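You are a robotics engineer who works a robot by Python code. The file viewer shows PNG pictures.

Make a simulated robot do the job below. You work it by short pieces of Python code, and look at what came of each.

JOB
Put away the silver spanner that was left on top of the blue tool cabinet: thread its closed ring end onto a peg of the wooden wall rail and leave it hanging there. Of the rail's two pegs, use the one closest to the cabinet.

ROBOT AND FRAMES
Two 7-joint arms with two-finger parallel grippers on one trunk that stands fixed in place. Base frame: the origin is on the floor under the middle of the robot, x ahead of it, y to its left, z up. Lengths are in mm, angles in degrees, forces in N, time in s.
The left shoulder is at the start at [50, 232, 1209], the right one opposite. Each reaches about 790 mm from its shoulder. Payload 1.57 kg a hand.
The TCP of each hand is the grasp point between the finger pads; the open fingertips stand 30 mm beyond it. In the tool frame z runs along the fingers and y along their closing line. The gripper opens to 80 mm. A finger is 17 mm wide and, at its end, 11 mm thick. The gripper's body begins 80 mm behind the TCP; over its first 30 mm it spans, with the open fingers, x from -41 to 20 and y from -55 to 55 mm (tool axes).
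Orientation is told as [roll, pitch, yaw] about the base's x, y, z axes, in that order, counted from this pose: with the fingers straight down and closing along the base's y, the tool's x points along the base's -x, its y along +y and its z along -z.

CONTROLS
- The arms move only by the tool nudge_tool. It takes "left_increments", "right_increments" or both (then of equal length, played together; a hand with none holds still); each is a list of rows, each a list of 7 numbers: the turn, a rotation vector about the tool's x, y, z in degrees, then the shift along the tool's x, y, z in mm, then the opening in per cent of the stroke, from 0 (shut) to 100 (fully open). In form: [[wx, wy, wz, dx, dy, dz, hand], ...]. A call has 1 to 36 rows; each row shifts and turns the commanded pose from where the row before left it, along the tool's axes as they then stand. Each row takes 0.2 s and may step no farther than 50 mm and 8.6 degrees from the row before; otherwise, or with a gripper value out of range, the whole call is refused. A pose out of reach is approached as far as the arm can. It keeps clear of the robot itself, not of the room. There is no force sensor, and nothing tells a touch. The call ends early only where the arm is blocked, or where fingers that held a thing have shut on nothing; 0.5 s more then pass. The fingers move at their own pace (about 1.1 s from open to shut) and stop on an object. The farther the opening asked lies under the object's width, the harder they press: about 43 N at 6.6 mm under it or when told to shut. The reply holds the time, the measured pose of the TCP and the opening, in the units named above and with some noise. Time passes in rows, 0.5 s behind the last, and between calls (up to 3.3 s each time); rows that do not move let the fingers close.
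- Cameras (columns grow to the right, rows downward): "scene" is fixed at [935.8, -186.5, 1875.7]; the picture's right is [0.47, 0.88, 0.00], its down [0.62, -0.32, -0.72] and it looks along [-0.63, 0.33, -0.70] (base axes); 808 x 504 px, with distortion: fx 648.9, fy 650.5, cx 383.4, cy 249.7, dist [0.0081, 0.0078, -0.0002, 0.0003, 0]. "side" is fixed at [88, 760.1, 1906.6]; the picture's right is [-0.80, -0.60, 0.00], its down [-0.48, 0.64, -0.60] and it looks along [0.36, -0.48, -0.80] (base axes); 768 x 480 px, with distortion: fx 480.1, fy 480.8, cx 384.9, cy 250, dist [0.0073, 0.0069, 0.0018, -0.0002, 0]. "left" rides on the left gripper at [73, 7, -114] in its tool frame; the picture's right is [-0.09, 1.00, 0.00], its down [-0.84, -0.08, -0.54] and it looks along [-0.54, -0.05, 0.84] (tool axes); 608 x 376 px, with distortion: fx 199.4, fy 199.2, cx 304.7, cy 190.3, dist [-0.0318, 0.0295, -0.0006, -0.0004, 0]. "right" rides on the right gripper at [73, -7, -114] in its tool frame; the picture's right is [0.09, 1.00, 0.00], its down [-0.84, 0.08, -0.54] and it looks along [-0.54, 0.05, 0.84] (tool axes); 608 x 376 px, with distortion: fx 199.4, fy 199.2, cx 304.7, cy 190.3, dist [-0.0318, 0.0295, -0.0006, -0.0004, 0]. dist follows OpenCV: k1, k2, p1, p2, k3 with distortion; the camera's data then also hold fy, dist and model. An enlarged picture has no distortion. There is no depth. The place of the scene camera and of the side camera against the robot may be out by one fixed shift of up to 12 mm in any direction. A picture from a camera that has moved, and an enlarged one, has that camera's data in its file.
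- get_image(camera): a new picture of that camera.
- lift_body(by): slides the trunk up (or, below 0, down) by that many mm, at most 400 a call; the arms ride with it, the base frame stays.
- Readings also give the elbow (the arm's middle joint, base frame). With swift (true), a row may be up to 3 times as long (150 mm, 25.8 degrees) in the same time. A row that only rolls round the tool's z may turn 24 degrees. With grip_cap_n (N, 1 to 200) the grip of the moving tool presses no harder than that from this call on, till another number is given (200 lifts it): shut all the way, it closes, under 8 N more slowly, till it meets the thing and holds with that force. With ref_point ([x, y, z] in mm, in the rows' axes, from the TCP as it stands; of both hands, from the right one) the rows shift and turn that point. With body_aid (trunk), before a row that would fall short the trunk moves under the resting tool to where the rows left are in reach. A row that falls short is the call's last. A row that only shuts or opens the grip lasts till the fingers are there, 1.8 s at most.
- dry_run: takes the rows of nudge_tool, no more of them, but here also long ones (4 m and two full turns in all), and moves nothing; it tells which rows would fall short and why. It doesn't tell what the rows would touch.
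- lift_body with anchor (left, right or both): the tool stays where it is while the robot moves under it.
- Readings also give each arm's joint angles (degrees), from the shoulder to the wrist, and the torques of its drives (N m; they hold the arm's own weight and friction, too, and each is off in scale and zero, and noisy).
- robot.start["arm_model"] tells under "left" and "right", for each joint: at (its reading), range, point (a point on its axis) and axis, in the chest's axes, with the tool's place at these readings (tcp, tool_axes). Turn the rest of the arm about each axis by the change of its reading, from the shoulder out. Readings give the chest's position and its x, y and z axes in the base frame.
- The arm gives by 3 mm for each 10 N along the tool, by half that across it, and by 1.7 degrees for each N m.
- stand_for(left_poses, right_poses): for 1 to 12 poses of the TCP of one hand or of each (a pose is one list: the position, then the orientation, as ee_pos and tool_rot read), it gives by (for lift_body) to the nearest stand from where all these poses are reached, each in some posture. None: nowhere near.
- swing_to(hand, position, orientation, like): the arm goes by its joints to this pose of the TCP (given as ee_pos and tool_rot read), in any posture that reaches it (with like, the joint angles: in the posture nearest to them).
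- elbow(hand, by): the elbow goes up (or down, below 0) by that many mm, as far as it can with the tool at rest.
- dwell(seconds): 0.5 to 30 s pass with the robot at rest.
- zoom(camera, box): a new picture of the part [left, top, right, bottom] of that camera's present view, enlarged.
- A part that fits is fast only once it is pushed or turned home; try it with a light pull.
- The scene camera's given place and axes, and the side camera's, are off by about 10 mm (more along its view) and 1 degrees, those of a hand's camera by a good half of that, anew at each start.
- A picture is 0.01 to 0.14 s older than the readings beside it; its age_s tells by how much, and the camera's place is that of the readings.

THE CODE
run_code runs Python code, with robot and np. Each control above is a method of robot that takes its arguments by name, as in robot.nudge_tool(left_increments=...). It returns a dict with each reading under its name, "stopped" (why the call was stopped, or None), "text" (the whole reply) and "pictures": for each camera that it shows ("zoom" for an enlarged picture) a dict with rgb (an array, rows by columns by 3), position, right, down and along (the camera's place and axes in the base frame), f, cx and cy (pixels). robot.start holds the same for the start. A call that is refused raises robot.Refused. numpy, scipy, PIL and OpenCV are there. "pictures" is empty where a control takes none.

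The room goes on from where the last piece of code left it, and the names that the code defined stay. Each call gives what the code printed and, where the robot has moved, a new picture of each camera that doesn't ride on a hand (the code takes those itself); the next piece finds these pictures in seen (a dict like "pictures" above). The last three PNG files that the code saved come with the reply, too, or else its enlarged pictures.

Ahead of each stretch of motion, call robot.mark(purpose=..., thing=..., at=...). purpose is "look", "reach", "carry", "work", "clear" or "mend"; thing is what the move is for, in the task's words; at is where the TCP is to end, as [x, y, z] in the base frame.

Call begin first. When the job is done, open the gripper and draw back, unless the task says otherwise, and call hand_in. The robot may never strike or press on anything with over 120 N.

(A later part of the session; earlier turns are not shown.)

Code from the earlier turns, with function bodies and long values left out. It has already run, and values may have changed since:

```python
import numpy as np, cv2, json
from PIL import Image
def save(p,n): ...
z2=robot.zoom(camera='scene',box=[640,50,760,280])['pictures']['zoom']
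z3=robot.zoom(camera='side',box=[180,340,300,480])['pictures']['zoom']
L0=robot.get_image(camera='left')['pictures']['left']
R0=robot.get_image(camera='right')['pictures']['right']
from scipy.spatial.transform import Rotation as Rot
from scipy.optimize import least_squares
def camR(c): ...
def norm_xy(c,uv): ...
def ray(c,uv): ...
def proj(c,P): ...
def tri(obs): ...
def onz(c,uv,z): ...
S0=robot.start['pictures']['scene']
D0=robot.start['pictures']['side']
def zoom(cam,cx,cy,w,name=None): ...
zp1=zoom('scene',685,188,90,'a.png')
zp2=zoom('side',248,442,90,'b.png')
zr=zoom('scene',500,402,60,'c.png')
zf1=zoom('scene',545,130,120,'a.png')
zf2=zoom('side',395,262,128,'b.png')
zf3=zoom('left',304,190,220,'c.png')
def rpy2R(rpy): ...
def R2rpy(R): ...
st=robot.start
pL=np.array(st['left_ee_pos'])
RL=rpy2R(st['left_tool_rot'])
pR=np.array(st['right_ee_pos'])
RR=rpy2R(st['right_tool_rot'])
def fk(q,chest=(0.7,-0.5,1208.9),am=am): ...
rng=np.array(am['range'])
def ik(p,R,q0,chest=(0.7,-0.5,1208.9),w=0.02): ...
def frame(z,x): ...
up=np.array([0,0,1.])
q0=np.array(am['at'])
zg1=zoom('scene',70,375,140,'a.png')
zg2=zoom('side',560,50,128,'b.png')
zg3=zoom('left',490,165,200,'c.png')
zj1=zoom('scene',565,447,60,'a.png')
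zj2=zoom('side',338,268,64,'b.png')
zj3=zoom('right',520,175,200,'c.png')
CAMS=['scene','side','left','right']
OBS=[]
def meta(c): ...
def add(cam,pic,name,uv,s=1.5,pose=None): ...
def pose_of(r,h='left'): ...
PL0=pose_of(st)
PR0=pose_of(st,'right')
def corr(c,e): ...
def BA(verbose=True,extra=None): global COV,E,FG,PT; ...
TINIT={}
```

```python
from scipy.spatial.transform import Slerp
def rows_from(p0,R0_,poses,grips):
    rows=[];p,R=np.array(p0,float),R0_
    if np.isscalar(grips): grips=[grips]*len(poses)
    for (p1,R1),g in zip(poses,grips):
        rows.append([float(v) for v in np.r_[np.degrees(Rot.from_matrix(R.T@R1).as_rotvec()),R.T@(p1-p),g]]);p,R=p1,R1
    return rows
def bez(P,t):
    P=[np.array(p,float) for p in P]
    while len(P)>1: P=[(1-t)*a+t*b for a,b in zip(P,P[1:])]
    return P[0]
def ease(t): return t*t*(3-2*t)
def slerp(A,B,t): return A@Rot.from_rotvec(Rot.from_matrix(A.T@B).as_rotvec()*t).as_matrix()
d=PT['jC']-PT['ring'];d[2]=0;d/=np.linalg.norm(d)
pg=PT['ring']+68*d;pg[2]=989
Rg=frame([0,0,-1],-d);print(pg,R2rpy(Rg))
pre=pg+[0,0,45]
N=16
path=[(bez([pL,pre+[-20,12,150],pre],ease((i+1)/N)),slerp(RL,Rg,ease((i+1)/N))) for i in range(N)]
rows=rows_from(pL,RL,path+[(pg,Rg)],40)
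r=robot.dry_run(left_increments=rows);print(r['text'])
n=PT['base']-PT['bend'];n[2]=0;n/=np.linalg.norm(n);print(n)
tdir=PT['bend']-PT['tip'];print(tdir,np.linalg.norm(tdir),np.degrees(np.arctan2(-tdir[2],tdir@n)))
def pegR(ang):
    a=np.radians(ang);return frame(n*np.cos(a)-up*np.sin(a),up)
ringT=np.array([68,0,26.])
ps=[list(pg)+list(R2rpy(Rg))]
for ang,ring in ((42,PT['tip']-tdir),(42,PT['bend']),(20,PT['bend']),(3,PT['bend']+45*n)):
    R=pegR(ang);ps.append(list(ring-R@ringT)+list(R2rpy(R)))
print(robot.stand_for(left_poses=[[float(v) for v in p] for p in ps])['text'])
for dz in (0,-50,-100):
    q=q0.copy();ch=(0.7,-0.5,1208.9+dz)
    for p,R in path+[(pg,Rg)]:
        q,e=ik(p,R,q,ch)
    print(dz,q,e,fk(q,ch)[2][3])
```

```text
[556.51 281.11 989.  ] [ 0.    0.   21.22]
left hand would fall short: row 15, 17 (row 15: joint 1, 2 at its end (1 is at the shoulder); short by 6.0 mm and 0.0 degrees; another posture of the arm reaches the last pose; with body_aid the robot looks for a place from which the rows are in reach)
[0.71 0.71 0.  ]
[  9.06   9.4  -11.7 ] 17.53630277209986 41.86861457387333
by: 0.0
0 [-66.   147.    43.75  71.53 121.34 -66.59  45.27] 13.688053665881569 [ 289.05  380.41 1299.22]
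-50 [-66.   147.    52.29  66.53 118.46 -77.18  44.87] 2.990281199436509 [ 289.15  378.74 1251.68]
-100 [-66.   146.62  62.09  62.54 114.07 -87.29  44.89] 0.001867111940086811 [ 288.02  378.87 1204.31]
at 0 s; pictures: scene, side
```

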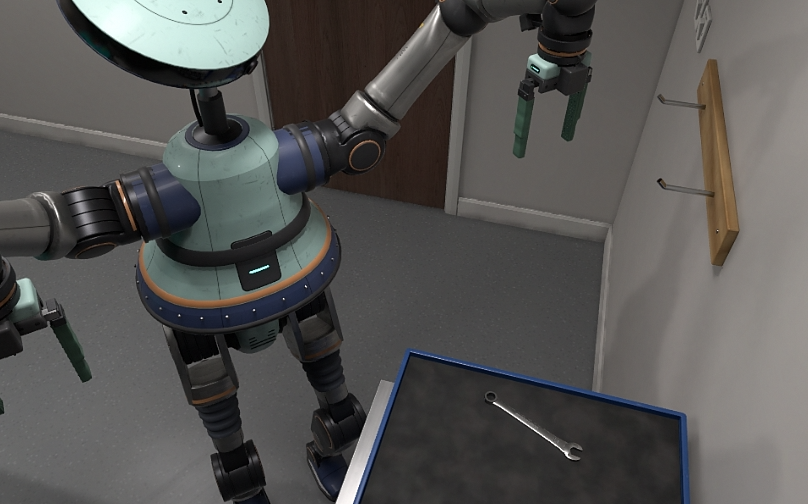

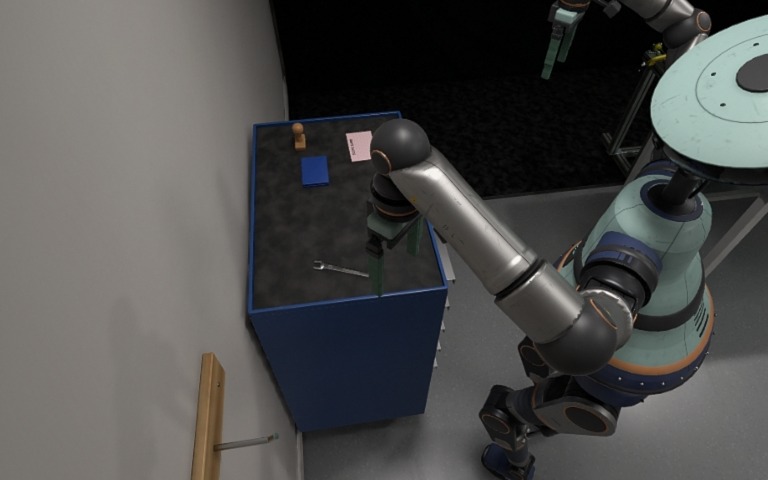

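```python
def margin(q): return np.minimum(q-rng[:,0],rng[:,1]-q).min()
def show_swing(qa,qb,N=10):
    for t in np.linspace(0,1,N+1):
        p,R,pts=fk(qa+(qb-qa)*t);print('  ',p,'z',R[:,2],'x',R[:,0],'elb',pts[3],'wall',round((PT['base']-p)@n))
for s in ([82,38,-81,68,83,-92,52],[102,35,-118,68,108,-75,50],[68,33,-53,68,63,-104,48]):
    qp,e=ik(pg+[0,0,80],Rg,np.array(s,float));print(qp,e,margin(qp))
    show_swing(q0,qp)
print('peg postures')
for ang,ring in ((42,PT['tip']-tdir),(42,PT['bend']),(20,PT['bend']),(3,PT['bend']),(3,PT['bend']+45*n),(3,PT['bend']-60*n)):
    R=pegR(ang);p=ring-R@ringT;print(ang,p)
    for s in ([80,120,-75,118,71,-70,-129],[60,126,-64,118,71,-55,-129],[40,126,-64,118,40,-35,-100],[20,135,-55,118,0,-35,-60],[0,140,-50,118,-20,-35,-20],[-40,55,60,118,30,-60,-140]):
        q,e=ik(p,R,np.array(s,float));print('   ',q,round(e,1),round(margin(q)),fk(q)[2][3])
```

```text
[  91.93   36.43  -78.55   63.87   85.8  -101.99   48.37] 0.002179116631748187 13.00935868462237
   [ 333.6  417.4 1336.2] z [-0. -0. -1.] x [-1. -0.  0.] elb [  77.6  435.5 1420.6] wall 303
   [ 313.06  486.18 1307.76] z [ 0.07 -0.1  -0.99] x [-0.97 -0.23 -0.04] elb [  48.71  470.71 1381.93] wall 269
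   [ 301.    534.28 1258.86] z [ 0.12 -0.21 -0.97] x [-0.91 -0.41 -0.02] elb [  34.11  498.02 1334.84] wall 243
   [ 303.92  557.93 1198.39] z [ 0.13 -0.31 -0.94] x [-0.86 -0.52  0.05] elb [  35.8   516.45 1284.76] wall 225
   [ 323.54  556.56 1137.01] z [ 0.12 -0.4  -0.91] x [-0.82 -0.56  0.14] elb [  53.73  525.35 1237.53] wall 212
   [ 357.16  532.73 1084.29] z [ 0.07 -0.46 -0.89] x [-0.8  -0.56  0.22] elb [  85.88  524.47 1198.58] wall 205
   [ 399.31  491.52 1046.73] z [ 0.01 -0.47 -0.88] x [-0.81 -0.52  0.27] elb [ 128.48  513.96 1172.3 ] wall 204
   [ 443.93  439.52 1027.15] z [-0.05 -0.44 -0.9 ] x [-0.83 -0.48  0.28] elb [ 176.53  494.34 1161.48] wall 209
   [ 486.32  383.54 1025.36] z [-0.09 -0.34 -0.93] x [-0.86 -0.44  0.24] elb [ 224.47  466.47 1167.02] wall 219
   [ 524.03  329.44 1039.76] z [-0.08 -0.19 -0.98] x [-0.9  -0.41  0.15] elb [ 266.85  431.49 1187.86] wall 230
   [ 556.5   281.11 1069.  ] z [ 0. -0. -1.] x [-0.93 -0.36 -0.  ] elb [ 298.99  390.72 1221.2 ] wall 241
[ 110.86   34.52 -115.42   63.87  111.14  -86.15   46.01] 0.0021879829775148913 28.845291799854493
   [ 333.6  417.4 1336.2] z [-0. -0. -1.] x [-1. -0.  0.] elb [  77.6  435.5 1420.6] wall 303
   [ 311.92  488.08 1301.96] z [ 0.08 -0.15 -0.99] x [-0.97 -0.25 -0.05] elb [  43.53  471.99 1380.  ] wall 268
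   [ 302.23  532.94 1244.82] z [ 0.15 -0.3  -0.94] x [-0.9  -0.43 -0.01] elb [  27.23  499.92 1329.6 ] wall 243
   [ 311.55  547.37 1177.05] z [ 0.17 -0.43 -0.89] x [-0.85 -0.52  0.09] elb [  31.04  518.13 1276.96] wall 227
   [ 339.51  531.82 1112.48] z [ 0.15 -0.54 -0.83] x [-0.82 -0.54  0.2 ] elb [  54.18  525.98 1229.96] wall 218
   [ 379.59  491.85 1061.81] z [ 0.09 -0.61 -0.79] x [-0.82 -0.5   0.29] elb [  92.95  523.41 1195.58] wall 218
   [ 422.95  436.97 1029.96] z [ 0.01 -0.62 -0.79] x [-0.83 -0.44  0.34] elb [ 141.32  510.88 1178.76] wall 226
   [ 462.75  378.75 1016.42] z [-0.07 -0.56 -0.82] x [-0.85 -0.39  0.34] elb [ 192.02  489.29 1181.74] wall 239
   [ 496.75  328.45 1018.42] z [-0.11 -0.44 -0.89] x [-0.88 -0.37  0.29] elb [ 237.68  459.92 1203.9 ] wall 250
   [ 526.99  294.58 1034.88] z [-0.09 -0.24 -0.97] x [-0.91 -0.36  0.18] elb [ 271.89  424.19 1242.01] wall 253
   [ 556.5   281.11 1069.  ] z [ 0.  0. -1.] x [-0.93 -0.36 -0.  ] elb [ 290.02  383.64 1290.91] wall 241
[  78.95   31.4   -51.65   63.87   65.41 -113.86   45.18] 0.002193623616120742 1.1427603737521537
   [ 333.6  417.4 1336.2] z [-0. -0. -1.] x [-1. -0.  0.] elb [  77.6  435.5 1420.6] wall 303
   [ 313.96  486.26 1309.59] z [ 0.06 -0.08 -0.99] x [-0.98 -0.21 -0.04] elb [  52.53  471.69 1380.56] wall 268
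   [ 301.4   536.26 1263.44] z [ 0.1  -0.16 -0.98] x [-0.92 -0.38 -0.03] elb [  40.37  499.42 1332.51] wall 242
   [ 301.99  563.93 1205.52] z [ 0.11 -0.24 -0.96] x [-0.87 -0.49  0.03] elb [  42.92  517.65 1281.22] wall 222
   [ 318.09  568.37 1145.19] z [ 0.09 -0.32 -0.94] x [-0.83 -0.55  0.11] elb [  60.33  525.71 1231.77] wall 207
   [ 348.42  551.1  1091.39] z [ 0.05 -0.37 -0.93] x [-0.81 -0.56  0.18] elb [  91.04  523.31 1189.06] wall 198
   [ 389.07  515.56 1050.99] z [-0.   -0.39 -0.92] x [-0.81 -0.54  0.23] elb [ 132.03  510.57 1157.17] wall 194
   [ 434.85  466.31 1028.09] z [-0.06 -0.36 -0.93] x [-0.83 -0.5   0.24] elb [ 179.07  488.01 1138.96] wall 197
   [ 480.67  408.19 1024.07] z [-0.09 -0.28 -0.96] x [-0.86 -0.46  0.21] elb [ 227.31  456.49 1135.75] wall 205
   [ 522.27  345.43 1038.3 ] z [-0.07 -0.16 -0.98] x [-0.9  -0.42  0.13] elb [ 271.73  417.22 1147.19] wall 220
   [ 556.5   281.11 1069.  ] z [ 0. -0. -1.] x [-0.93 -0.36 -0.  ] elb [ 307.77  371.67 1171.31] wall 241
peg postures
42 [ 305.16  631.03 1139.67]
    [  82.91  121.56  -71.57  118.5    64.97  -64.54 -131.52] 0.0 25 [ -85.47  492.43 1232.18]
    [  62.67  126.41  -62.46  118.5    69.09  -52.92 -125.77] 0.0 21 [ -87.71  479.09 1290.79]
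    [  41.22  134.78  -56.31  118.5    73.09  -37.12 -118.15] 0.0 12 [ -69.9   452.33 1363.33]
    [  18.36  147.    -55.36  118.51   72.24  -15.89 -103.42] 0.1 0 [ -13.53  405.76 1438.37]
    [  18.35  147.    -55.37  118.52   72.18  -15.89 -103.36] 0.1 0 [ -13.5   405.76 1438.38]
    [ -39.21   59.77   76.24  118.5    51.45  -89.93 -147.41] 0.0 25 [ -28.76  495.79 1103.98]
42 [ 323.29  649.84 1116.26]
    [  81.75  118.1   -75.87  113.5    61.9   -59.77 -130.73] 0.0 29 [ -68.98  500.48 1231.15]
    [  61.45  121.68  -65.6   113.5    65.34  -49.91 -124.76] 0.0 25 [ -67.62  491.75 1282.63]
    [  37.71  129.34  -57.01  113.5    68.51  -35.02 -115.41] 0.0 18 [ -47.    469.95 1352.98]
    [  3.59 147.   -55.29 113.5   34.72  -7.15 -59.53] 0.0 0 [  47.14  405.75 1447.18]
    [  3.56 147.   -55.3  113.5   34.39  -7.14 -59.19] 0.1 0 [  47.23  405.75 1447.18]
    [ -39.71   60.58   70.99  113.5    49.38  -83.11 -147.33] 0.0 25 [ -26.19  497.39 1106.13]
20 [ 335.42  661.94 1094.39]
    [  98.58  122.23 -103.26  119.2    18.76  -44.9  -106.68] 0.0 25 [ -87.67  491.06 1183.37]
    [ 84.54 120.98 -95.92 119.2   15.34 -42.64 -96.07] 0.0 25 [ -83.47  494.28 1219.63]
    [ 59.73 121.16 -82.53 119.2    7.9  -39.96 -76.55] 0.0 25 [ -64.99  493.83 1279.39]
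    [ 28.03 126.04 -67.2  119.19  -4.44 -39.38 -47.29] 0.0 21 [ -16.92  480.55 1352.32]
    [  0.81 135.27 -58.78 119.19 -16.29 -43.16 -16.64] 0.0 12 [  58.23  450.97 1406.22]
    [ -40.55   47.57   60.28  119.2    24.95  -55.33 -139.59] 0.0 25 [ -62.63  460.65 1061.22]
3 [ 348.27  674.77 1082.85]
    [ 143.22  138.45 -130.73  113.82   -5.73  -34.47 -121.59] 0.0 9 [ -64.82  438.21 1032.59]
    [  78.22  114.58 -106.54  113.81  -27.9   -49.27  -56.48] 0.0 30 [ -53.34  507.35 1224.77]
    [ 51.54 113.04 -89.48 113.81 -28.69 -54.56 -44.03] 0.0 30 [ -25.06  510.4  1269.27]
    [ 24.   114.9  -71.97 113.8  -28.05 -60.09 -31.9 ] 0.0 30 [  12.89  506.69 1308.96]
    [ -1.45 120.49 -58.26 113.8  -25.79 -66.16 -18.55] 0.0 27 [  64.59  493.97 1343.39]
    [ -26.73   34.83   50.14  113.82    3.31  -34.25 -140.53] 0.0 30 [-42.65 412.37 995.07]
3 [ 380.13  706.56 1082.85]
    [  95.41  110.18 -115.86  103.33  -25.12  -42.2   -63.57] 0.0 31 [ -32.85  514.19 1192.22]
    [ 68.61 107.51 -97.84 103.33 -26.64 -46.25 -51.63] 0.0 39 [ -15.26  518.38 1231.78]
    [ 48.36 107.44 -83.49 103.32 -26.98 -49.07 -44.09] 0.0 40 [   0.35  518.48 1256.65]
    [ 22.49 109.74 -65.93 103.32 -26.64 -53.03 -34.04] 0.0 37 [  26.71  514.93 1288.05]
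    [ -4.11 116.2  -51.31 103.32 -24.81 -58.46 -20.46] 0.0 31 [  71.44  502.71 1323.73]
    [ -20.48   41.09   45.94  103.33    3.15  -31.69 -139.9 ] 0.0 32 [ -10.64  435.96 1004.96]
3 [ 305.8   632.39 1082.85]
    [ 134.67  147.   -126.88  126.34   -7.78  -36.21 -119.95] 0.0 0 [-110.33  405.35 1032.85]
    [ 134.67  147.   -126.88  126.34   -7.78  -36.21 -119.94] 0.0 0 [-110.34  405.35 1032.86]
    [ 55.66 120.11 -97.67 126.33 -32.61 -60.75 -44.6 ] 0.0 18 [ -58.68  496.26 1280.37]
    [ 25.69 120.46 -79.82 126.33 -31.48 -68.98 -30.15] 0.0 18 [  -3.51  495.4  1329.68]
    [  0.94 124.57 -66.39 126.33 -28.63 -76.14 -17.23] 0.0 18 [  56.18  484.46 1361.04]
    [ -33.6    25.45   54.27  126.34    4.16  -35.79 -142.27] 0.0 18 [-82.87 372.76 986.76]
at 0 s; pictures: none, as the robot has not moved
```

```python
zl1=zoom('scene',290,400,330,'a.png')
zl2=zoom('side',530,390,280,'b.png')
zl3=zoom('left',210,70,230,'c.png')
for dz in (-120,-150,-200):
    q=q0.copy();ch=(0.7,-0.5,1208.9+dz)
    for t in np.linspace(0,1,15):
        q,e=ik((pL+[0,0,dz])*(1-t)+pg*t,slerp(RL,Rg,t),q,ch)
    print(dz,q,e,fk(q,ch)[2][3])
    for s in ([-55,140,80,62,100,-100,45],[-60,140,70,62,100,-100,45]):
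        print('  ',ik(pg,Rg,np.array(s,float),ch))
```

```text
-120 [-65.2  147.    64.36  60.86 113.47 -90.46  44.5 ] 0.018314423700761466 [ 287.43  376.89 1188.73]
   (array([-66.  , 146.7 ,  66.07,  60.86, 112.21, -91.16,  44.79]), np.float64(0.004459048621289815))
   (array([-66.  , 146.7 ,  66.07,  60.86, 112.21, -91.16,  44.79]), np.float64(0.003198829805762432))
-150 [-66.   147.    72.15  58.3  109.19 -96.76  44.54] 1.3820788842010137 [ 288.27  376.05 1157.95]
   (array([-66.  , 147.  ,  72.16,  58.3 , 109.19, -96.76,  44.54]), np.float64(1.3820773184160946))
   (array([-66.  , 147.  ,  72.15,  58.3 , 109.19, -96.76,  44.54]), np.float64(1.3820765590768014))
-200 [ -66.    147.     83.04   55.7   103.19 -105.21   44.58] 10.37642989216643 [ 287.18  375.36 1111.51]
   (array([ -66.  ,  147.  ,   83.04,   55.7 ,  103.18, -105.21,   44.58]), np.float64(10.376429907805557))
   (array([ -66.  ,  147.  ,   83.04,   55.7 ,  103.19, -105.21,   44.58]), np.float64(10.37642998815677))
at 0 s; pictures: a.png, b.png, c.png
```

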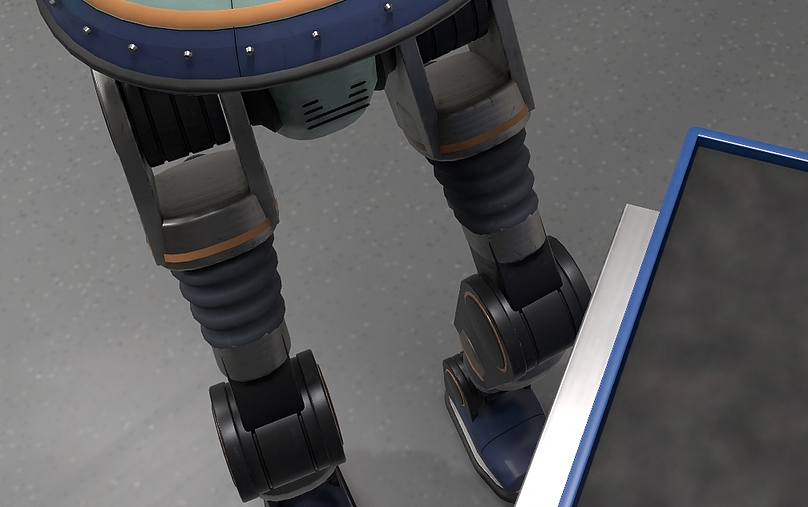

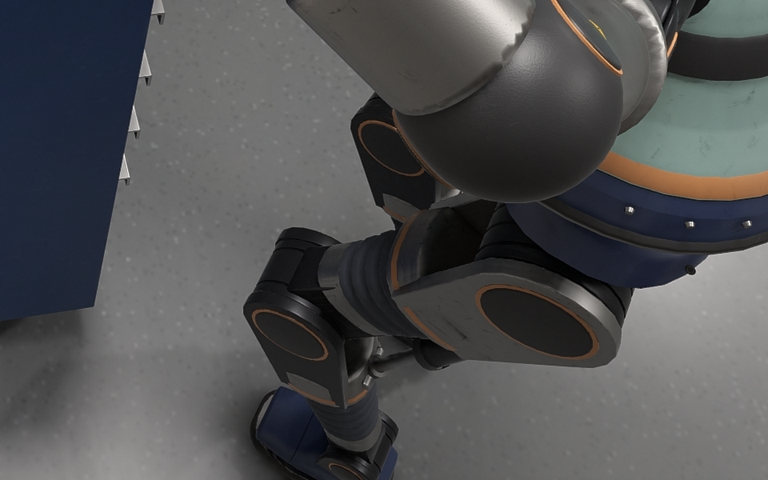

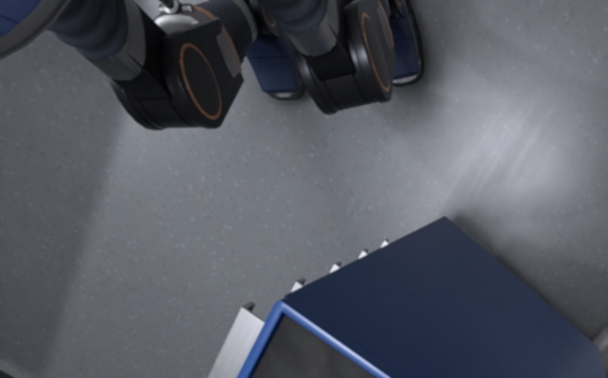

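```python
def swing_stats(qa,qb,N=40):
    pa=fk(qa)[0];pb=fk(qb)[0];u=(pb-pa)/np.linalg.norm(pb-pa);dev=0;zmin=1e9;zf=1e9;L=0;pp=pa
    for t in np.linspace(0,1,N+1):
        p,R,pts=fk(qa+(qb-qa)*t);dev=max(dev,np.linalg.norm(np.cross(p-pa,u)));zmin=min(zmin,p[2]);L+=np.linalg.norm(p-pp);pp=p
        for sx in(-9,9):
            for sy in(-52,52): zf=min(zf,(p+R@[sx,sy,30])[2])
    return dict(dev=round(dev),sink=round(min(pa[2],pb[2])-zmin),fingermin=round(zf),L=round(L))
for h in (80,120,160,200):
  for s in ([82,38,-81,68,83,-92,52],[102,35,-118,68,108,-75,50],[125,30,-135,68,125,-75,45]):
    qp,e=ik(pg+[0,0,h],Rg,np.array(s,float));print(h,qp,round(e,1),round(margin(qp)),swing_stats(q0,qp))
```

```text
80 [  91.93   36.43  -78.55   63.87   85.8  -101.99   48.37] 0.0 13 {'dev': 234, 'sink': 45, 'fingermin': 979, 'L': 691}
80 [ 110.86   34.52 -115.42   63.87  111.14  -86.15   46.01] 0.0 29 {'dev': 220, 'sink': 53, 'fingermin': 965, 'L': 682}
80 [ 119.71   29.18 -135.28   63.86  126.8   -77.83   41.36] 0.0 12 {'dev': 211, 'sink': 63, 'fingermin': 954, 'L': 696}
120 [  96.2    34.82  -77.78   60.86   86.75 -106.24   47.33] 0.0 9 {'dev': 236, 'sink': 62, 'fingermin': 1000, 'L': 687}
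120 [ 114.19   33.23 -114.33   60.86  112.51  -91.     44.72] 0.0 24 {'dev': 224, 'sink': 71, 'fingermin': 986, 'L': 680}
120 [ 122.73   28.21 -134.24   60.85  128.12  -83.08   40.09] 0.0 13 {'dev': 216, 'sink': 80, 'fingermin': 974, 'L': 695}
160 [ 100.64   32.46  -77.29   56.29   87.31 -110.29   45.57] 0.0 5 {'dev': 239, 'sink': 83, 'fingermin': 1016, 'L': 691}
160 [ 117.16   31.15 -113.32   56.28  113.73  -95.99   42.84] 0.0 19 {'dev': 229, 'sink': 93, 'fingermin': 1002, 'L': 687}
160 [ 125.12   26.58 -133.14   56.28  129.37  -88.67   38.34] 0.0 14 {'dev': 222, 'sink': 102, 'fingermin': 991, 'L': 701}
200 [ 105.32   29.17  -77.22   49.76   87.31 -114.07   42.75] 0.0 1 {'dev': 244, 'sink': 109, 'fingermin': 1028, 'L': 706}
200 [ 119.74   28.1  -112.46   49.76  114.64 -101.21   40.13] 0.0 14 {'dev': 236, 'sink': 120, 'fingermin': 1014, 'L': 703}
200 [ 126.76   24.11 -132.03   49.76  130.42  -94.71   35.96] 0.0 15 {'dev': 232, 'sink': 131, 'fingermin': 1002, 'L': 717}
at 0 s; pictures: none, as the robot has not moved
```

```python
ZM=958.
def grasp_pose(dist,tilt,clear=0.5,ring=None,dd=None,zm=None):
    ring=PT['ring'] if ring is None else ring; dd=d if dd is None else dd; zm=ZM if zm is None else zm
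    t=np.radians(tilt);R=frame(-up*np.cos(t)+dd*np.sin(t),-dd)
    tipc=ring+dist*dd;tipc[2]=zm+clear+8.5*np.sin(t)
    return tipc-R@[0,0,30],R
for dist in (50,60,68):
  for tilt in (0,3,5,7):
    p,R=grasp_pose(dist,tilt,clear=-4)
    pre=p+[0,0,45]
    path=[(bez([pL,pre+[-30,18,150],pre],ease((i+1)/N)),slerp(RL,R,ease((i+1)/N))) for i in range(N)]+[(p,R)]
    q=q0.copy()
    for pp,RR_ in path: q,e=ik(pp,RR_,q)
    qb,eb=ik(p,R,q+np.array([3,-3,0,0,0,0,0]))
    r=robot.dry_run(left_increments=rows_from(pL,RL,path,40))
    print(dist,tilt,q,round(e,1),r['text'][:140])
```

```text
50 0 [-66.   147.    43.7   74.36 120.42 -66.08  47.83] 4.9 left hand would fall short: row 17 (row 17: joint 1, 2 at its end (1 is at the shoulder); short by 12.0 mm and 0.0 degrees; another posture 
50 3 [-65.19 147.    43.15  76.8  117.64 -63.74  50.75] 0.0 every row is in reach
50 5 [-63.47 147.    41.2   79.54 116.44 -61.04  52.85] 0.0 every row is in reach
50 7 [-61.92 147.    39.52  82.17 114.84 -58.52  55.16] 0.0 every row is in reach
60 0 [-66.   147.    43.28  73.05 121.07 -65.78  46.4 ] 10.5 left hand would fall short: row 17 (row 17: joint 1, 2 at its end (1 is at the shoulder); short by 34.0 mm and 0.0 degrees; another posture 
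60 3 [-66.   147.    43.81  74.69 117.78 -64.19  49.23] 3.5 left hand would fall short: row 17 (row 17: joint 1, 2 at its end (1 is at the shoulder); short by 9.0 mm and 0.0 degrees; another posture o
60 5 [-65.59 147.    43.57  76.24 115.74 -62.75  51.3 ] 0.0 every row is in reach
60 7 [-63.89 147.    41.57  78.99 114.47 -60.05  53.51] 0.0 every row is in reach
68 0 [-66.   147.    42.95  72.05 121.56 -65.52  45.31] 15.1 left hand would fall short: row 15, 17 (row 15: joint 1, 2 at its end (1 is at the shoulder); short by 7.0 mm and 0.0 degrees; another postu
68 3 [-66.   147.    43.46  73.63 118.35 -63.9   48.03] 8.0 left hand would fall short: row 17 (row 17: joint 1, 2 at its end (1 is at the shoulder); short by 23.0 mm and 0.0 degrees; another posture 
68 5 [-66.   147.    43.77  74.77 116.06 -62.84  50.04] 3.4 left hand would fall short: row 17 (row 17: joint 1, 2 at its end (1 is at the shoulder); short by 8.0 mm and 0.0 degrees; another posture o
68 7 [-65.59 147.    43.5   76.35 113.95 -61.4   52.2 ] 0.0 every row is in reach
at 0 s; pictures: scene, side
```

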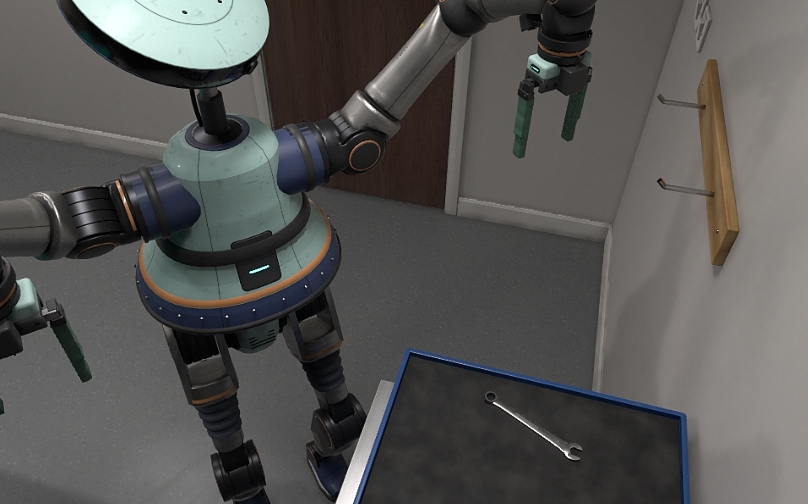

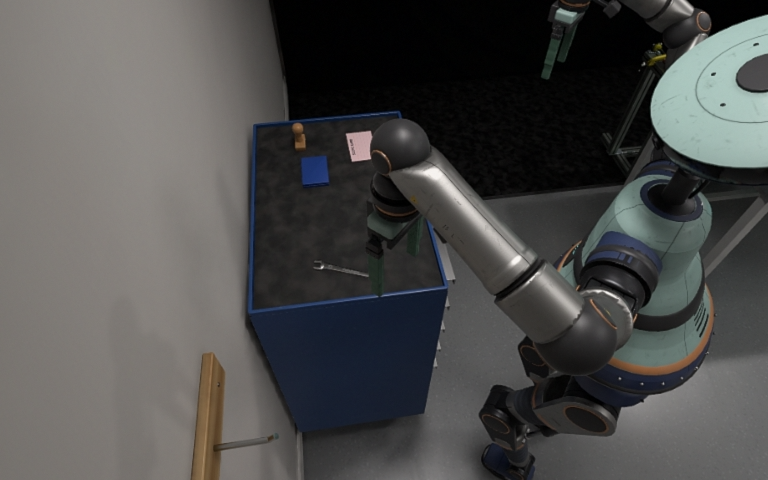

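```python
DIST,TILT=52,5
pg,Rg=grasp_pose(DIST,TILT)
Rs0=frame(-up,-d)               # spanner frame: x to the ring, z down
Rts=Rg.T@Rs0
ringc=PT['ring']-[0,0,4.5];ringT=Rg.T@(ringc-pg);print(pg,ringT)
def tool_for(ring,ang):
    R=pegR(ang)@Rts.T;return ring-R@ringT,R
tu=tdir/np.linalg.norm(tdir)
pA,RA=tool_for(PT['tip']-25*tu,42)
seq=[(pg+[-20,12,120],Rg),(pg,Rg),(pg+[0,0,40],Rg)]
for t in np.linspace(0,1,13)[1:]:
    seq.append((bez([pg+[0,0,40],pg+[-60,40,170],pA-120*tu+[60,-60,-30],pA],t),slerp(Rg,RA,ease(t))))
seq+=[tool_for(PT['bend']-5*tu,42),tool_for(PT['bend'],21),tool_for(PT['bend']+6*n,2),tool_for(PT['bend']+45*n,0),tool_for(PT['bend']-60*n,0)]
print(Rot.from_matrix(RA@Rg.T).as_rotvec(degrees=True))
q=q0.copy()
for p,R in seq:
    q,e=ik(p,R,q);print(p,R[:,2],R[:,0],q,round(e,1))
print(robot.dry_run(left_increments=rows_from(pL,RL,seq,40))['text'])
```

```text
[539.15 274.37 989.13] [51.52 -0.   22.28]
[  54.95   35.79 -144.14]
[ 519.15  286.37 1109.13] [ 0.08  0.03 -1.  ] [-0.93 -0.36 -0.09] [-45.12 147.    36.13  80.92 127.51 -72.18  46.79] 0.0
[539.15 274.37 989.13] [ 0.08  0.03 -1.  ] [-0.93 -0.36 -0.09] [-63.3  147.    41.6   78.93 116.67 -61.8   52.37] 0.0
[ 539.15  274.37 1029.13] [ 0.08  0.03 -1.  ] [-0.93 -0.36 -0.09] [-59.09 146.61  42.78  78.66 118.52 -66.65  51.24] 0.0
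[ 522.    287.5  1059.95] [ 0.07  0.05 -1.  ] [-0.95 -0.31 -0.08] [-53.79 143.58  42.52  82.33 118.3  -70.85  48.46] 0.0
[ 501.19  306.37 1087.36] [ 0.05  0.09 -0.99] [-0.98 -0.18 -0.06] [-48.83 140.77  42.14  85.5  117.08 -76.48  40.59] 0.0
[ 477.71  330.18 1111.3 ] [ 0.02  0.16 -0.99] [-1.    0.03 -0.02] [-43.88 137.89  41.39  89.06 114.43 -82.53  28.89] 0.0
[ 452.57  358.13 1131.69] [ 0.01  0.25 -0.97] [-0.96  0.29  0.06] [-38.5  134.44  40.02  93.89 109.96 -88.1   14.42] 0.0
[ 426.73  389.43 1148.47] [ 0.03  0.36 -0.93] [-0.83  0.54  0.17] [-32.17 129.73  37.8  100.33 103.51 -92.72  -2.15] 0.0
[ 401.2   423.29 1161.57] [ 0.09  0.45 -0.89] [-0.61  0.73  0.31] [-24.25 122.98  34.38 107.91  95.1  -96.61 -20.79] 0.0
[ 376.96  458.9  1170.91] [ 0.17  0.51 -0.84] [-0.33  0.84  0.44] [ -13.83  113.     29.58  115.31   84.63 -100.98  -42.32] 0.0
[ 355.    495.47 1176.43] [ 0.26  0.54 -0.8 ] [-0.05  0.84  0.55] [  -4.3    95.76   30.12  120.83   69.84 -110.49  -69.76] 0.0
[ 336.31  532.21 1178.07] [ 0.35  0.53 -0.77] [0.2  0.76 0.62] [ -13.67   80.31   49.67  123.05   57.51 -115.   -100.67] 0.0
[ 321.89  568.32 1175.74] [ 0.42  0.51 -0.75] [0.38 0.65 0.66] [ -16.03   71.16   58.89  121.67   52.38 -112.33 -126.13] 0.0
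[ 312.7   603.01 1169.39] [ 0.47  0.49 -0.73] [0.48 0.55 0.68] [ -17.86   66.04   64.62  117.6    50.79 -107.74 -144.05] 0.0
[ 309.76  635.47 1158.94] [ 0.48  0.48 -0.73] [0.52 0.52 0.68] [ -18.95   63.78   66.63  112.17   49.69 -102.96 -153.67] 0.0
[ 329.16  655.6  1133.89] [ 0.48  0.48 -0.73] [0.52 0.52 0.68] [ -19.55   63.58   61.85  107.13   47.93  -95.64 -154.36] 0.0
[ 339.01  665.53 1112.86] [ 0.64  0.63 -0.44] [0.31 0.31 0.9 ] [ -21.65   47.18   59.15  116.74   31.12  -71.56 -155.61] 0.0
[ 353.32  679.81 1100.98] [ 0.7   0.7  -0.12] [0.09 0.09 0.99] [ -17.54   34.33   53.14  114.21   15.51  -44.06 -157.59] 0.0
[ 382.14  708.57 1100.02] [ 0.71  0.7  -0.09] [0.06 0.06 1.  ] [ -11.71   38.17   48.88  104.23   13.67  -38.21 -157.72] 0.0
[ 307.81  634.4  1100.02] [ 0.71  0.7  -0.09] [0.06 0.06 1.  ] [ -24.85   23.85   57.87  127.63   15.45  -43.69 -158.18] 0.0
every row is in reach
at 0 s; pictures: scene, side
```

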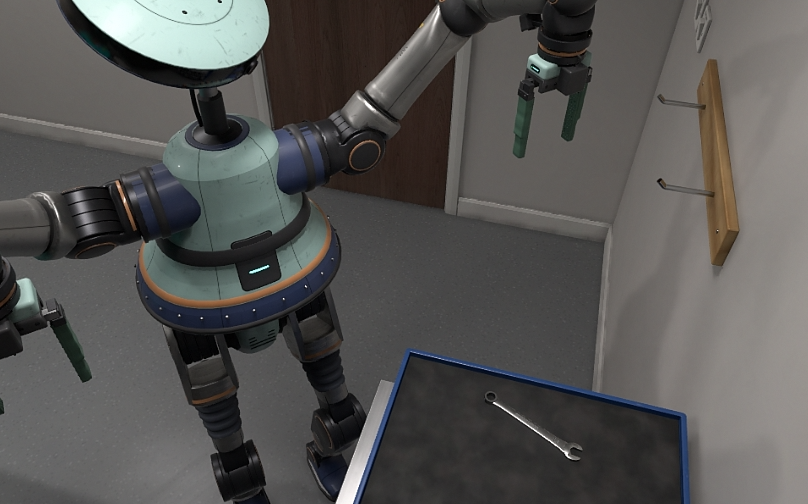

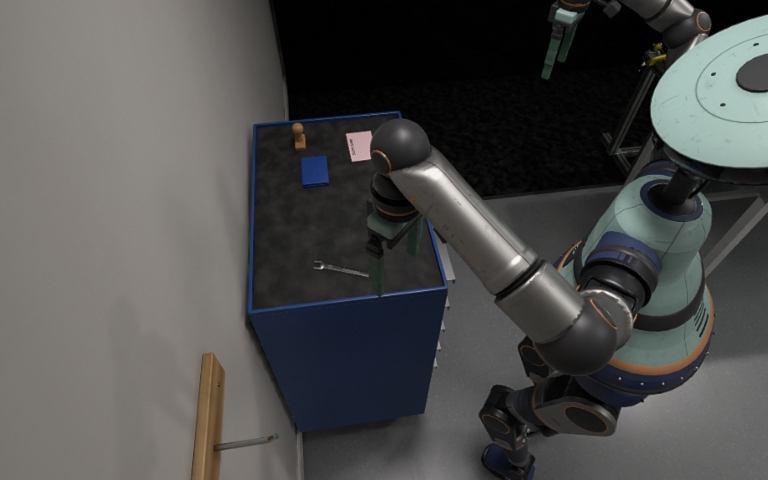

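```python
pre=pg+[0,0,25];N=16
path=[(bez([pL,pre+[-25,15,150],pre],ease((i+1)/N)),slerp(RL,Rg,ease(min(1,(i+1)/(N-2))))) for i in range(N)]
grips=[max(36,100-8*(i+1)) for i in range(N)]
rows=rows_from(pL,RL,path,grips)
print(max(np.linalg.norm(r_[3:6]) for r_ in rows))
t=robot.dry_run(left_increments=rows)['text'];print(t)
assert 'every row' in t
robot.mark(purpose='reach',thing='silver spanner',at=[float(v) for v in pg])
r1=robot.nudge_tool(left_increments=rows);print(r1['text']);print(pre,R2rpy(Rg))
cmd=(pre,Rg)
def C(cam,pic): return corr(pic,E[cam])
u=proj(C('scene',S0),pg+[0,0,-15]);za=zoom('scene',u[0],u[1],110,'a.png')
u=proj(C('side',D0),pg+[0,0,-15]);zb=zoom('side',u[0],u[1],96,'b.png')
zc=zoom('left',304,160,280,'c.png')
```

```text
40.435503467038664
every row is in reach
clock: 3.6
left_ee_pos: [538.9, 274.0, 1014.0]
left_tool_rot: [0.1, -4.8, 20.9]
left_finger_gap: 28.4
left_joint angles: [-61.1, 146.6, 43.2, 78.6, 117.4, -65.4, 51.5]
left_joint torques: [13.38, 1.71, 3.83, -2.83, -0.11, 0.0, -0.06]
left_elbow: [279.4, 384.1, 1316.1]
right_ee_pos: [393.7, -320.2, 1288.6]
right_tool_rot: [0.1, -0.1, 0.0]
right_finger_gap: 80.2
right_joint angles: [144.2, 50.3, -111.3, 83.4, -58.4, 115.2, -146.2]
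right_joint torques: [9.06, -5.24, 5.15, -1.8, -0.05, 0.12, -0.05]
right_elbow: [173.3, -446.2, 1366.8]
left joints allow a turn about the tool's z of: [220.0, -120.0]
trunk travel left (down, up): [-377.0, 65.0]
chest position: [0.7, -0.5, 1208.5]
chest axes: [[1.0, 0.0, 0.0], [0.0, 1.0, 0.0], [0.0, 0.0, 1.0]]
[ 539.15  274.37 1014.13] [ 0.   -5.   21.22]
at 4 s; pictures: scene, side, a.png, b.png, c.png
```

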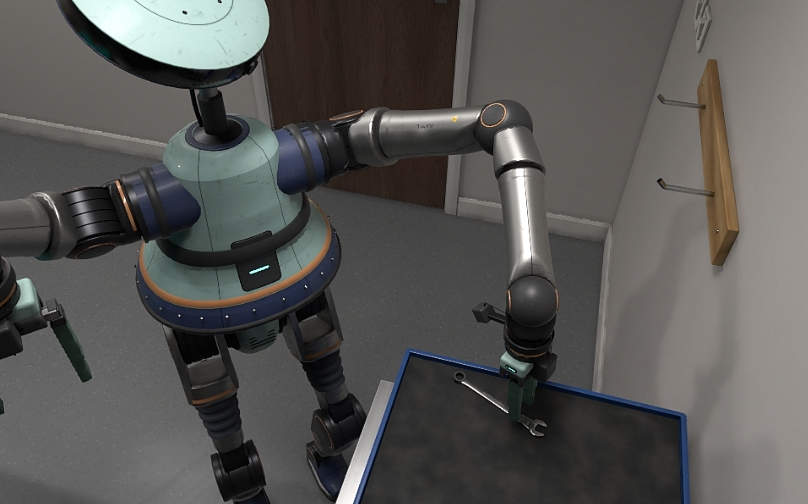

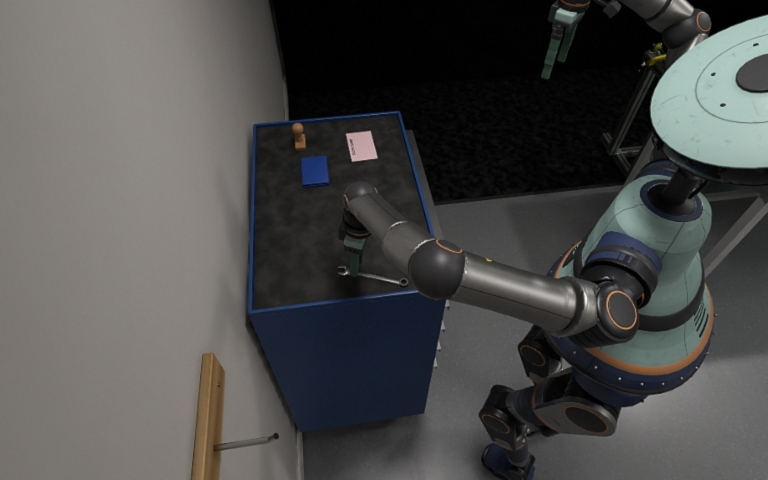

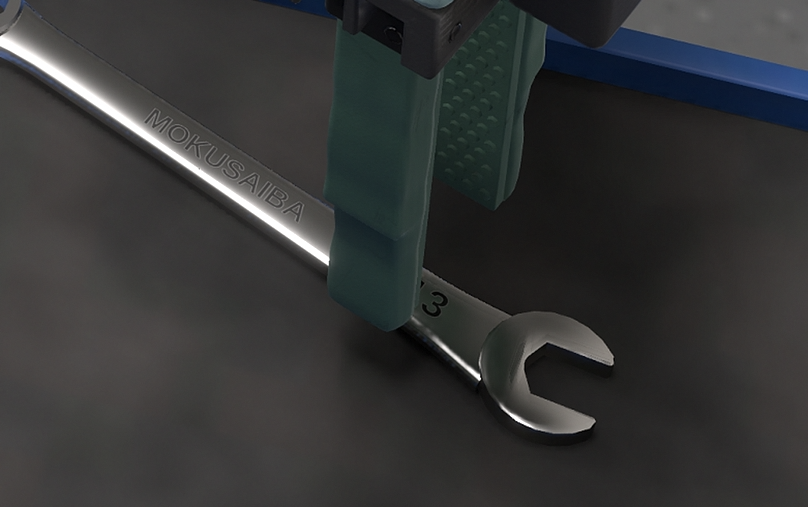

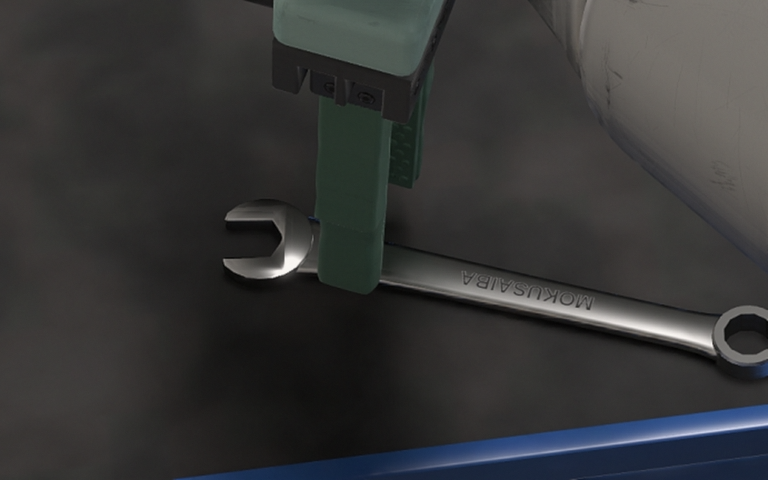

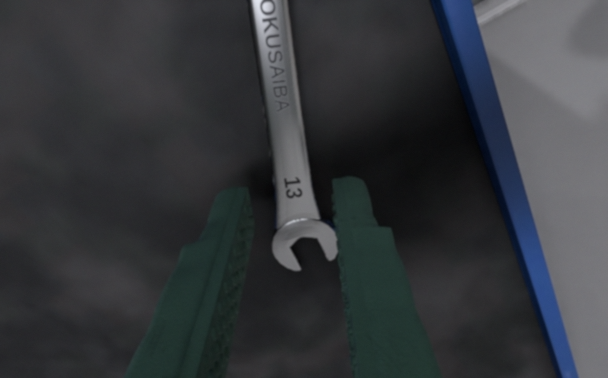

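```python
zd=zoom('scene',480,390,70,'a.png')
ze=zoom('left',295,90,280,'b.png')
zf=zoom('left',300,180,120,'c.png')
print(zf['position'],zc['position'])
print(tri([(C('scene',za),(546,343)),(C('side',zb),(272,257))]),PT['jA'])
print(tri([(C('scene',za),(530,393)),(C('side',zb),(274,221))]),PT['jB'])
```

```text
[ 459.1  251.4 1123.7] [ 459.1  251.4 1123.7]
(array([567.97, 293.  , 964.28]), [0.1, 0.1]) [625.86 316.47 964.11]
(array([575.96, 282.42, 964.31]), [0.2, 0.2]) [633.99 305.38 964.79]
at 4 s; pictures: a.png, b.png, c.png
```

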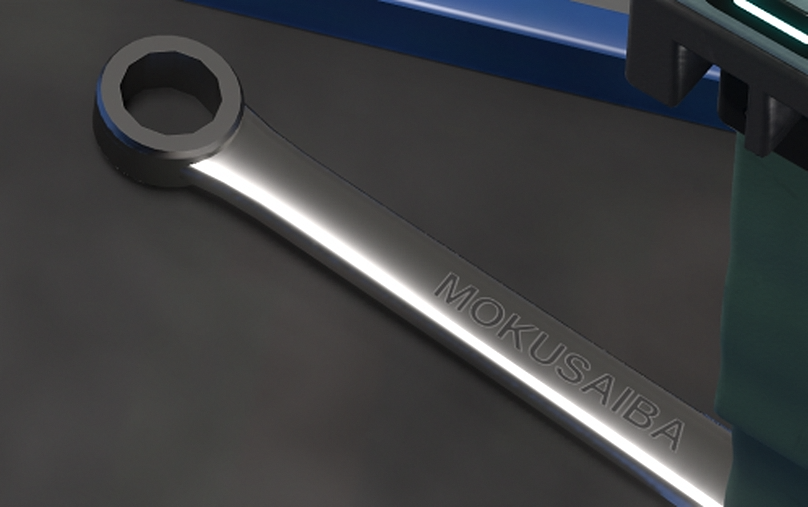

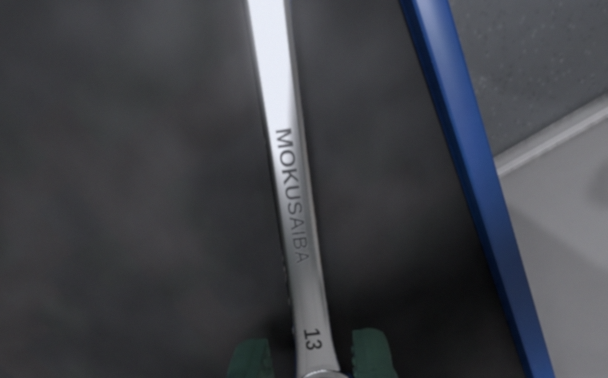

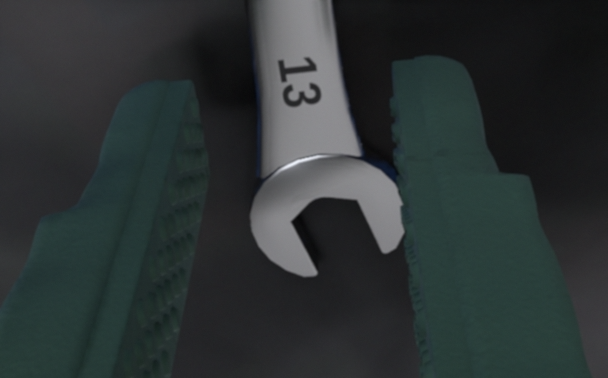

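```python
P1=pose_of(r1)
add('scene',za,('F',-1,1),(494,211),3,P1);add('side',zb,('F',1,-1),(412,187),3,P1)
add('left',zf,('F',1,-1),(192,80),2,P1);add('left',zf,('F',1,1),(392,61),2,P1);add('left',zf,('F',-1,-1),(209,170),4,P1)
for nme,a,b,c in (('jA2',(546,343),(272,257),(358,201)),('jB2',(530,393),(274,221),(292,222)),('jC2',(524,363),(282,240),(321,197))):
    add('scene',za,nme,a,2);add('side',zb,nme,b,2);add('left',zf,nme,c,2.5)
add('scene',zd,'ring2',(171,93),2);add('side',zb,'ring2',(746,335),2)
add('scene',zd,'M2',(455,294),3);add('side',zb,'M2',(586,302),2);add('left',ze,'M2',(284,136),1.5)
add('scene',zd,'A2',(668,435),3);add('side',zb,'A2',(469,277),2);add('left',ze,'A2',(302,257),1.5)
BA()
# ring wall height from the far inner wall in the first scene zoom
ztop=PT['ring'][2];Pt=onz(C('scene',zr),(286,133),ztop)
for h in (8,9,10): print(h,proj(C('scene',zr),Pt-[0,0,h]))
for h in (5,6,7): print(h,proj(C('scene',zj1),PT['jA']-[0,0,h]))
a=zr['rgb'][100:340,170:490].astype(float);b=zj1['rgb'][200:440,340:660].astype(float)
im=np.hstack([a,b]);im=(255*np.clip(im/110,0,1)**0.7).astype(np.uint8);Image.fromarray(im).resize((1280,480),Image.LANCZOS).save('a.png')
```

```text
cost 47.866575185411975 dof 84
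scene [12.18  3.62 -0.19 -0.58  0.05 -0.58] [2.58 1.86 0.96 0.11 0.14 0.05]
side [-11.97   2.91   0.44  -0.62  -0.37  -0.31] [1.35 1.6  1.45 0.08 0.07 0.05]
left [ 4.27  1.    6.81  0.25  0.13 -0.42] [0.35 0.57 0.91 0.14 0.11 0.13]
right [ 0.11 -2.59 -3.42 -0.25 -0.46  0.26] [3.46 3.35 4.74 0.32 0.29 0.3 ]
FG [-0.32  0.91 -0.05]
A2 [514.36 263.6  965.43] [0.41 0.38 1.04]
M [538.8  273.22 965.88] [0.49 0.46 1.08]
M2 [480.59 250.28 965.45] [0.39 0.35 1.07]
base [ 425.77  751.29 1149.18] [0.69 0.87 1.19]
bend [ 368.48  694.26 1149.94] [0.75 0.83 1.33]
c1 [344.29 185.08 967.65] [1.09 1.16 1.87]
c2 [665.06 507.23 969.13] [1.22 1.41 1.98]
jA [624.28 315.72 964.36] [0.43 0.42 0.98]
jA2 [566.72 292.35 965.12] [0.44 0.39 0.99]
jB [632.41 304.65 965.01] [0.43 0.41 0.98]
jB2 [574.72 281.72 965.09] [0.44 0.38 0.98]
jC [626.26 308.13 964.05] [0.49 0.5  1.07]
jC2 [568.18 285.5  964.57] [0.44 0.38 0.99]
one [602.1  295.21 965.59] [0.42 0.4  0.98]
ring [491.46 256.14 967.07] [0.75 0.72 1.57]
ring2 [434.46 232.66 968.34] [0.48 0.42 1.07]
screw [ 496.4   680.35 1149.98] [0.76 0.77 1.24]
tip [ 359.51  684.89 1161.61] [0.51 0.62 1.03]
  res 7 left ('F', 1, -1) [-2.11  2.29]
8 [279.04 170.36]
9 [278.18 175.  ]
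10 [277.31 179.64]
5 [503.58 280.53]
6 [501.89 285.02]
7 [500.21 289.5 ]
at 4 s; pictures: a.png
```

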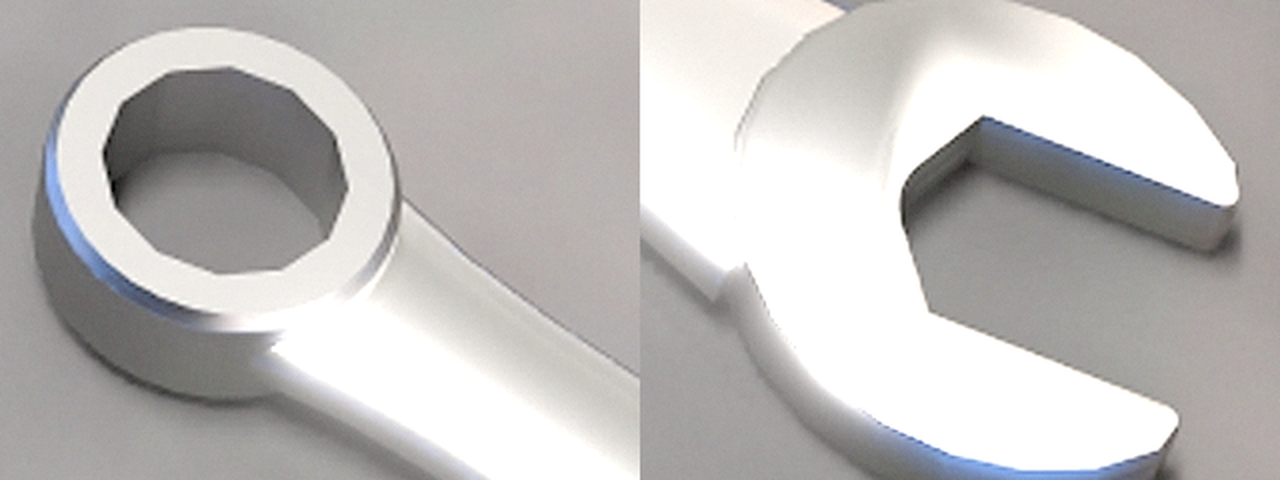

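```python
d=PT['jC2']-PT['ring2'];d[2]=0;d/=np.linalg.norm(d);print(np.degrees(np.arctan2(d[1],d[0])))
lat=np.cross(up,d)
print([(k,round(float((PT[k]-PT['ring2'])@lat),2)) for k in('M2','A2','jC2')])
ZM=959.3
pg,Rg=grasp_pose(66,0,clear=0.7,ring=PT['ring2']-0.2*lat,dd=d);print(pg,R2rpy(Rg))
N=8
path=[(bez([cmd[0],pg+[0,0,22],pg],ease((i+1)/N)),slerp(cmd[1],Rg,ease(min(1,(i+1)/(N-2))))) for i in range(N)]
rows=rows_from(*cmd,path,36)
t=robot.dry_run(left_increments=rows)['text'];print(t)
assert 'every row' in t
robot.mark(purpose='reach',thing='silver spanner',at=[float(v) for v in pg])
r2=robot.nudge_tool(left_increments=rows);print(r2['text'])
cmd=(pg,Rg)
u=proj(C('scene',S0),pg+[0,0,-25]);za2=zoom('scene',u[0],u[1],120,'a.png')
u=proj(C('side',D0),pg+[0,0,-25]);zb2=zoom('side',u[0],u[1],96,'b.png')
zc2=zoom('left',304,130,340,'c.png')
```

```text
21.562503736306883
[('M2', -0.57), ('A2', -0.59), ('jC2', -0.0)]
[495.91 256.73 990.  ] [ 0.    0.   21.56]
every row is in reach
clock: 5.5
left_ee_pos: [495.6, 257.1, 991.7]
left_tool_rot: [-0.2, -0.1, 21.4]
left_finger_gap: 28.4
left_joint angles: [-60.5, 144.5, 41.9, 87.6, 117.8, -63.7, 56.7]
left_joint torques: [12.28, 2.2, 4.26, -2.91, 0.03, -0.07, -0.15]
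left_elbow: [272.9, 392.5, 1316.1]
right_ee_pos: [393.7, -320.2, 1288.6]
right_tool_rot: [0.1, -0.1, 0.0]
right_finger_gap: 80.2
right_joint angles: [144.2, 50.3, -111.3, 83.4, -58.4, 115.2, -146.2]
right_joint torques: [8.82, -5.22, 5.26, -1.63, -0.02, 0.08, -0.07]
right_elbow: [173.3, -446.2, 1366.8]
left joints allow a turn about the tool's z of: [230.0, -110.0]
trunk travel left (down, up): [-377.0, 65.0]
chest position: [0.7, -0.5, 1208.5]
chest axes: [[1.0, 0.0, 0.0], [0.0, 1.0, 0.0], [0.0, 0.0, 1.0]]
at 6 s; pictures: scene, side, a.png, b.png, c.png
```

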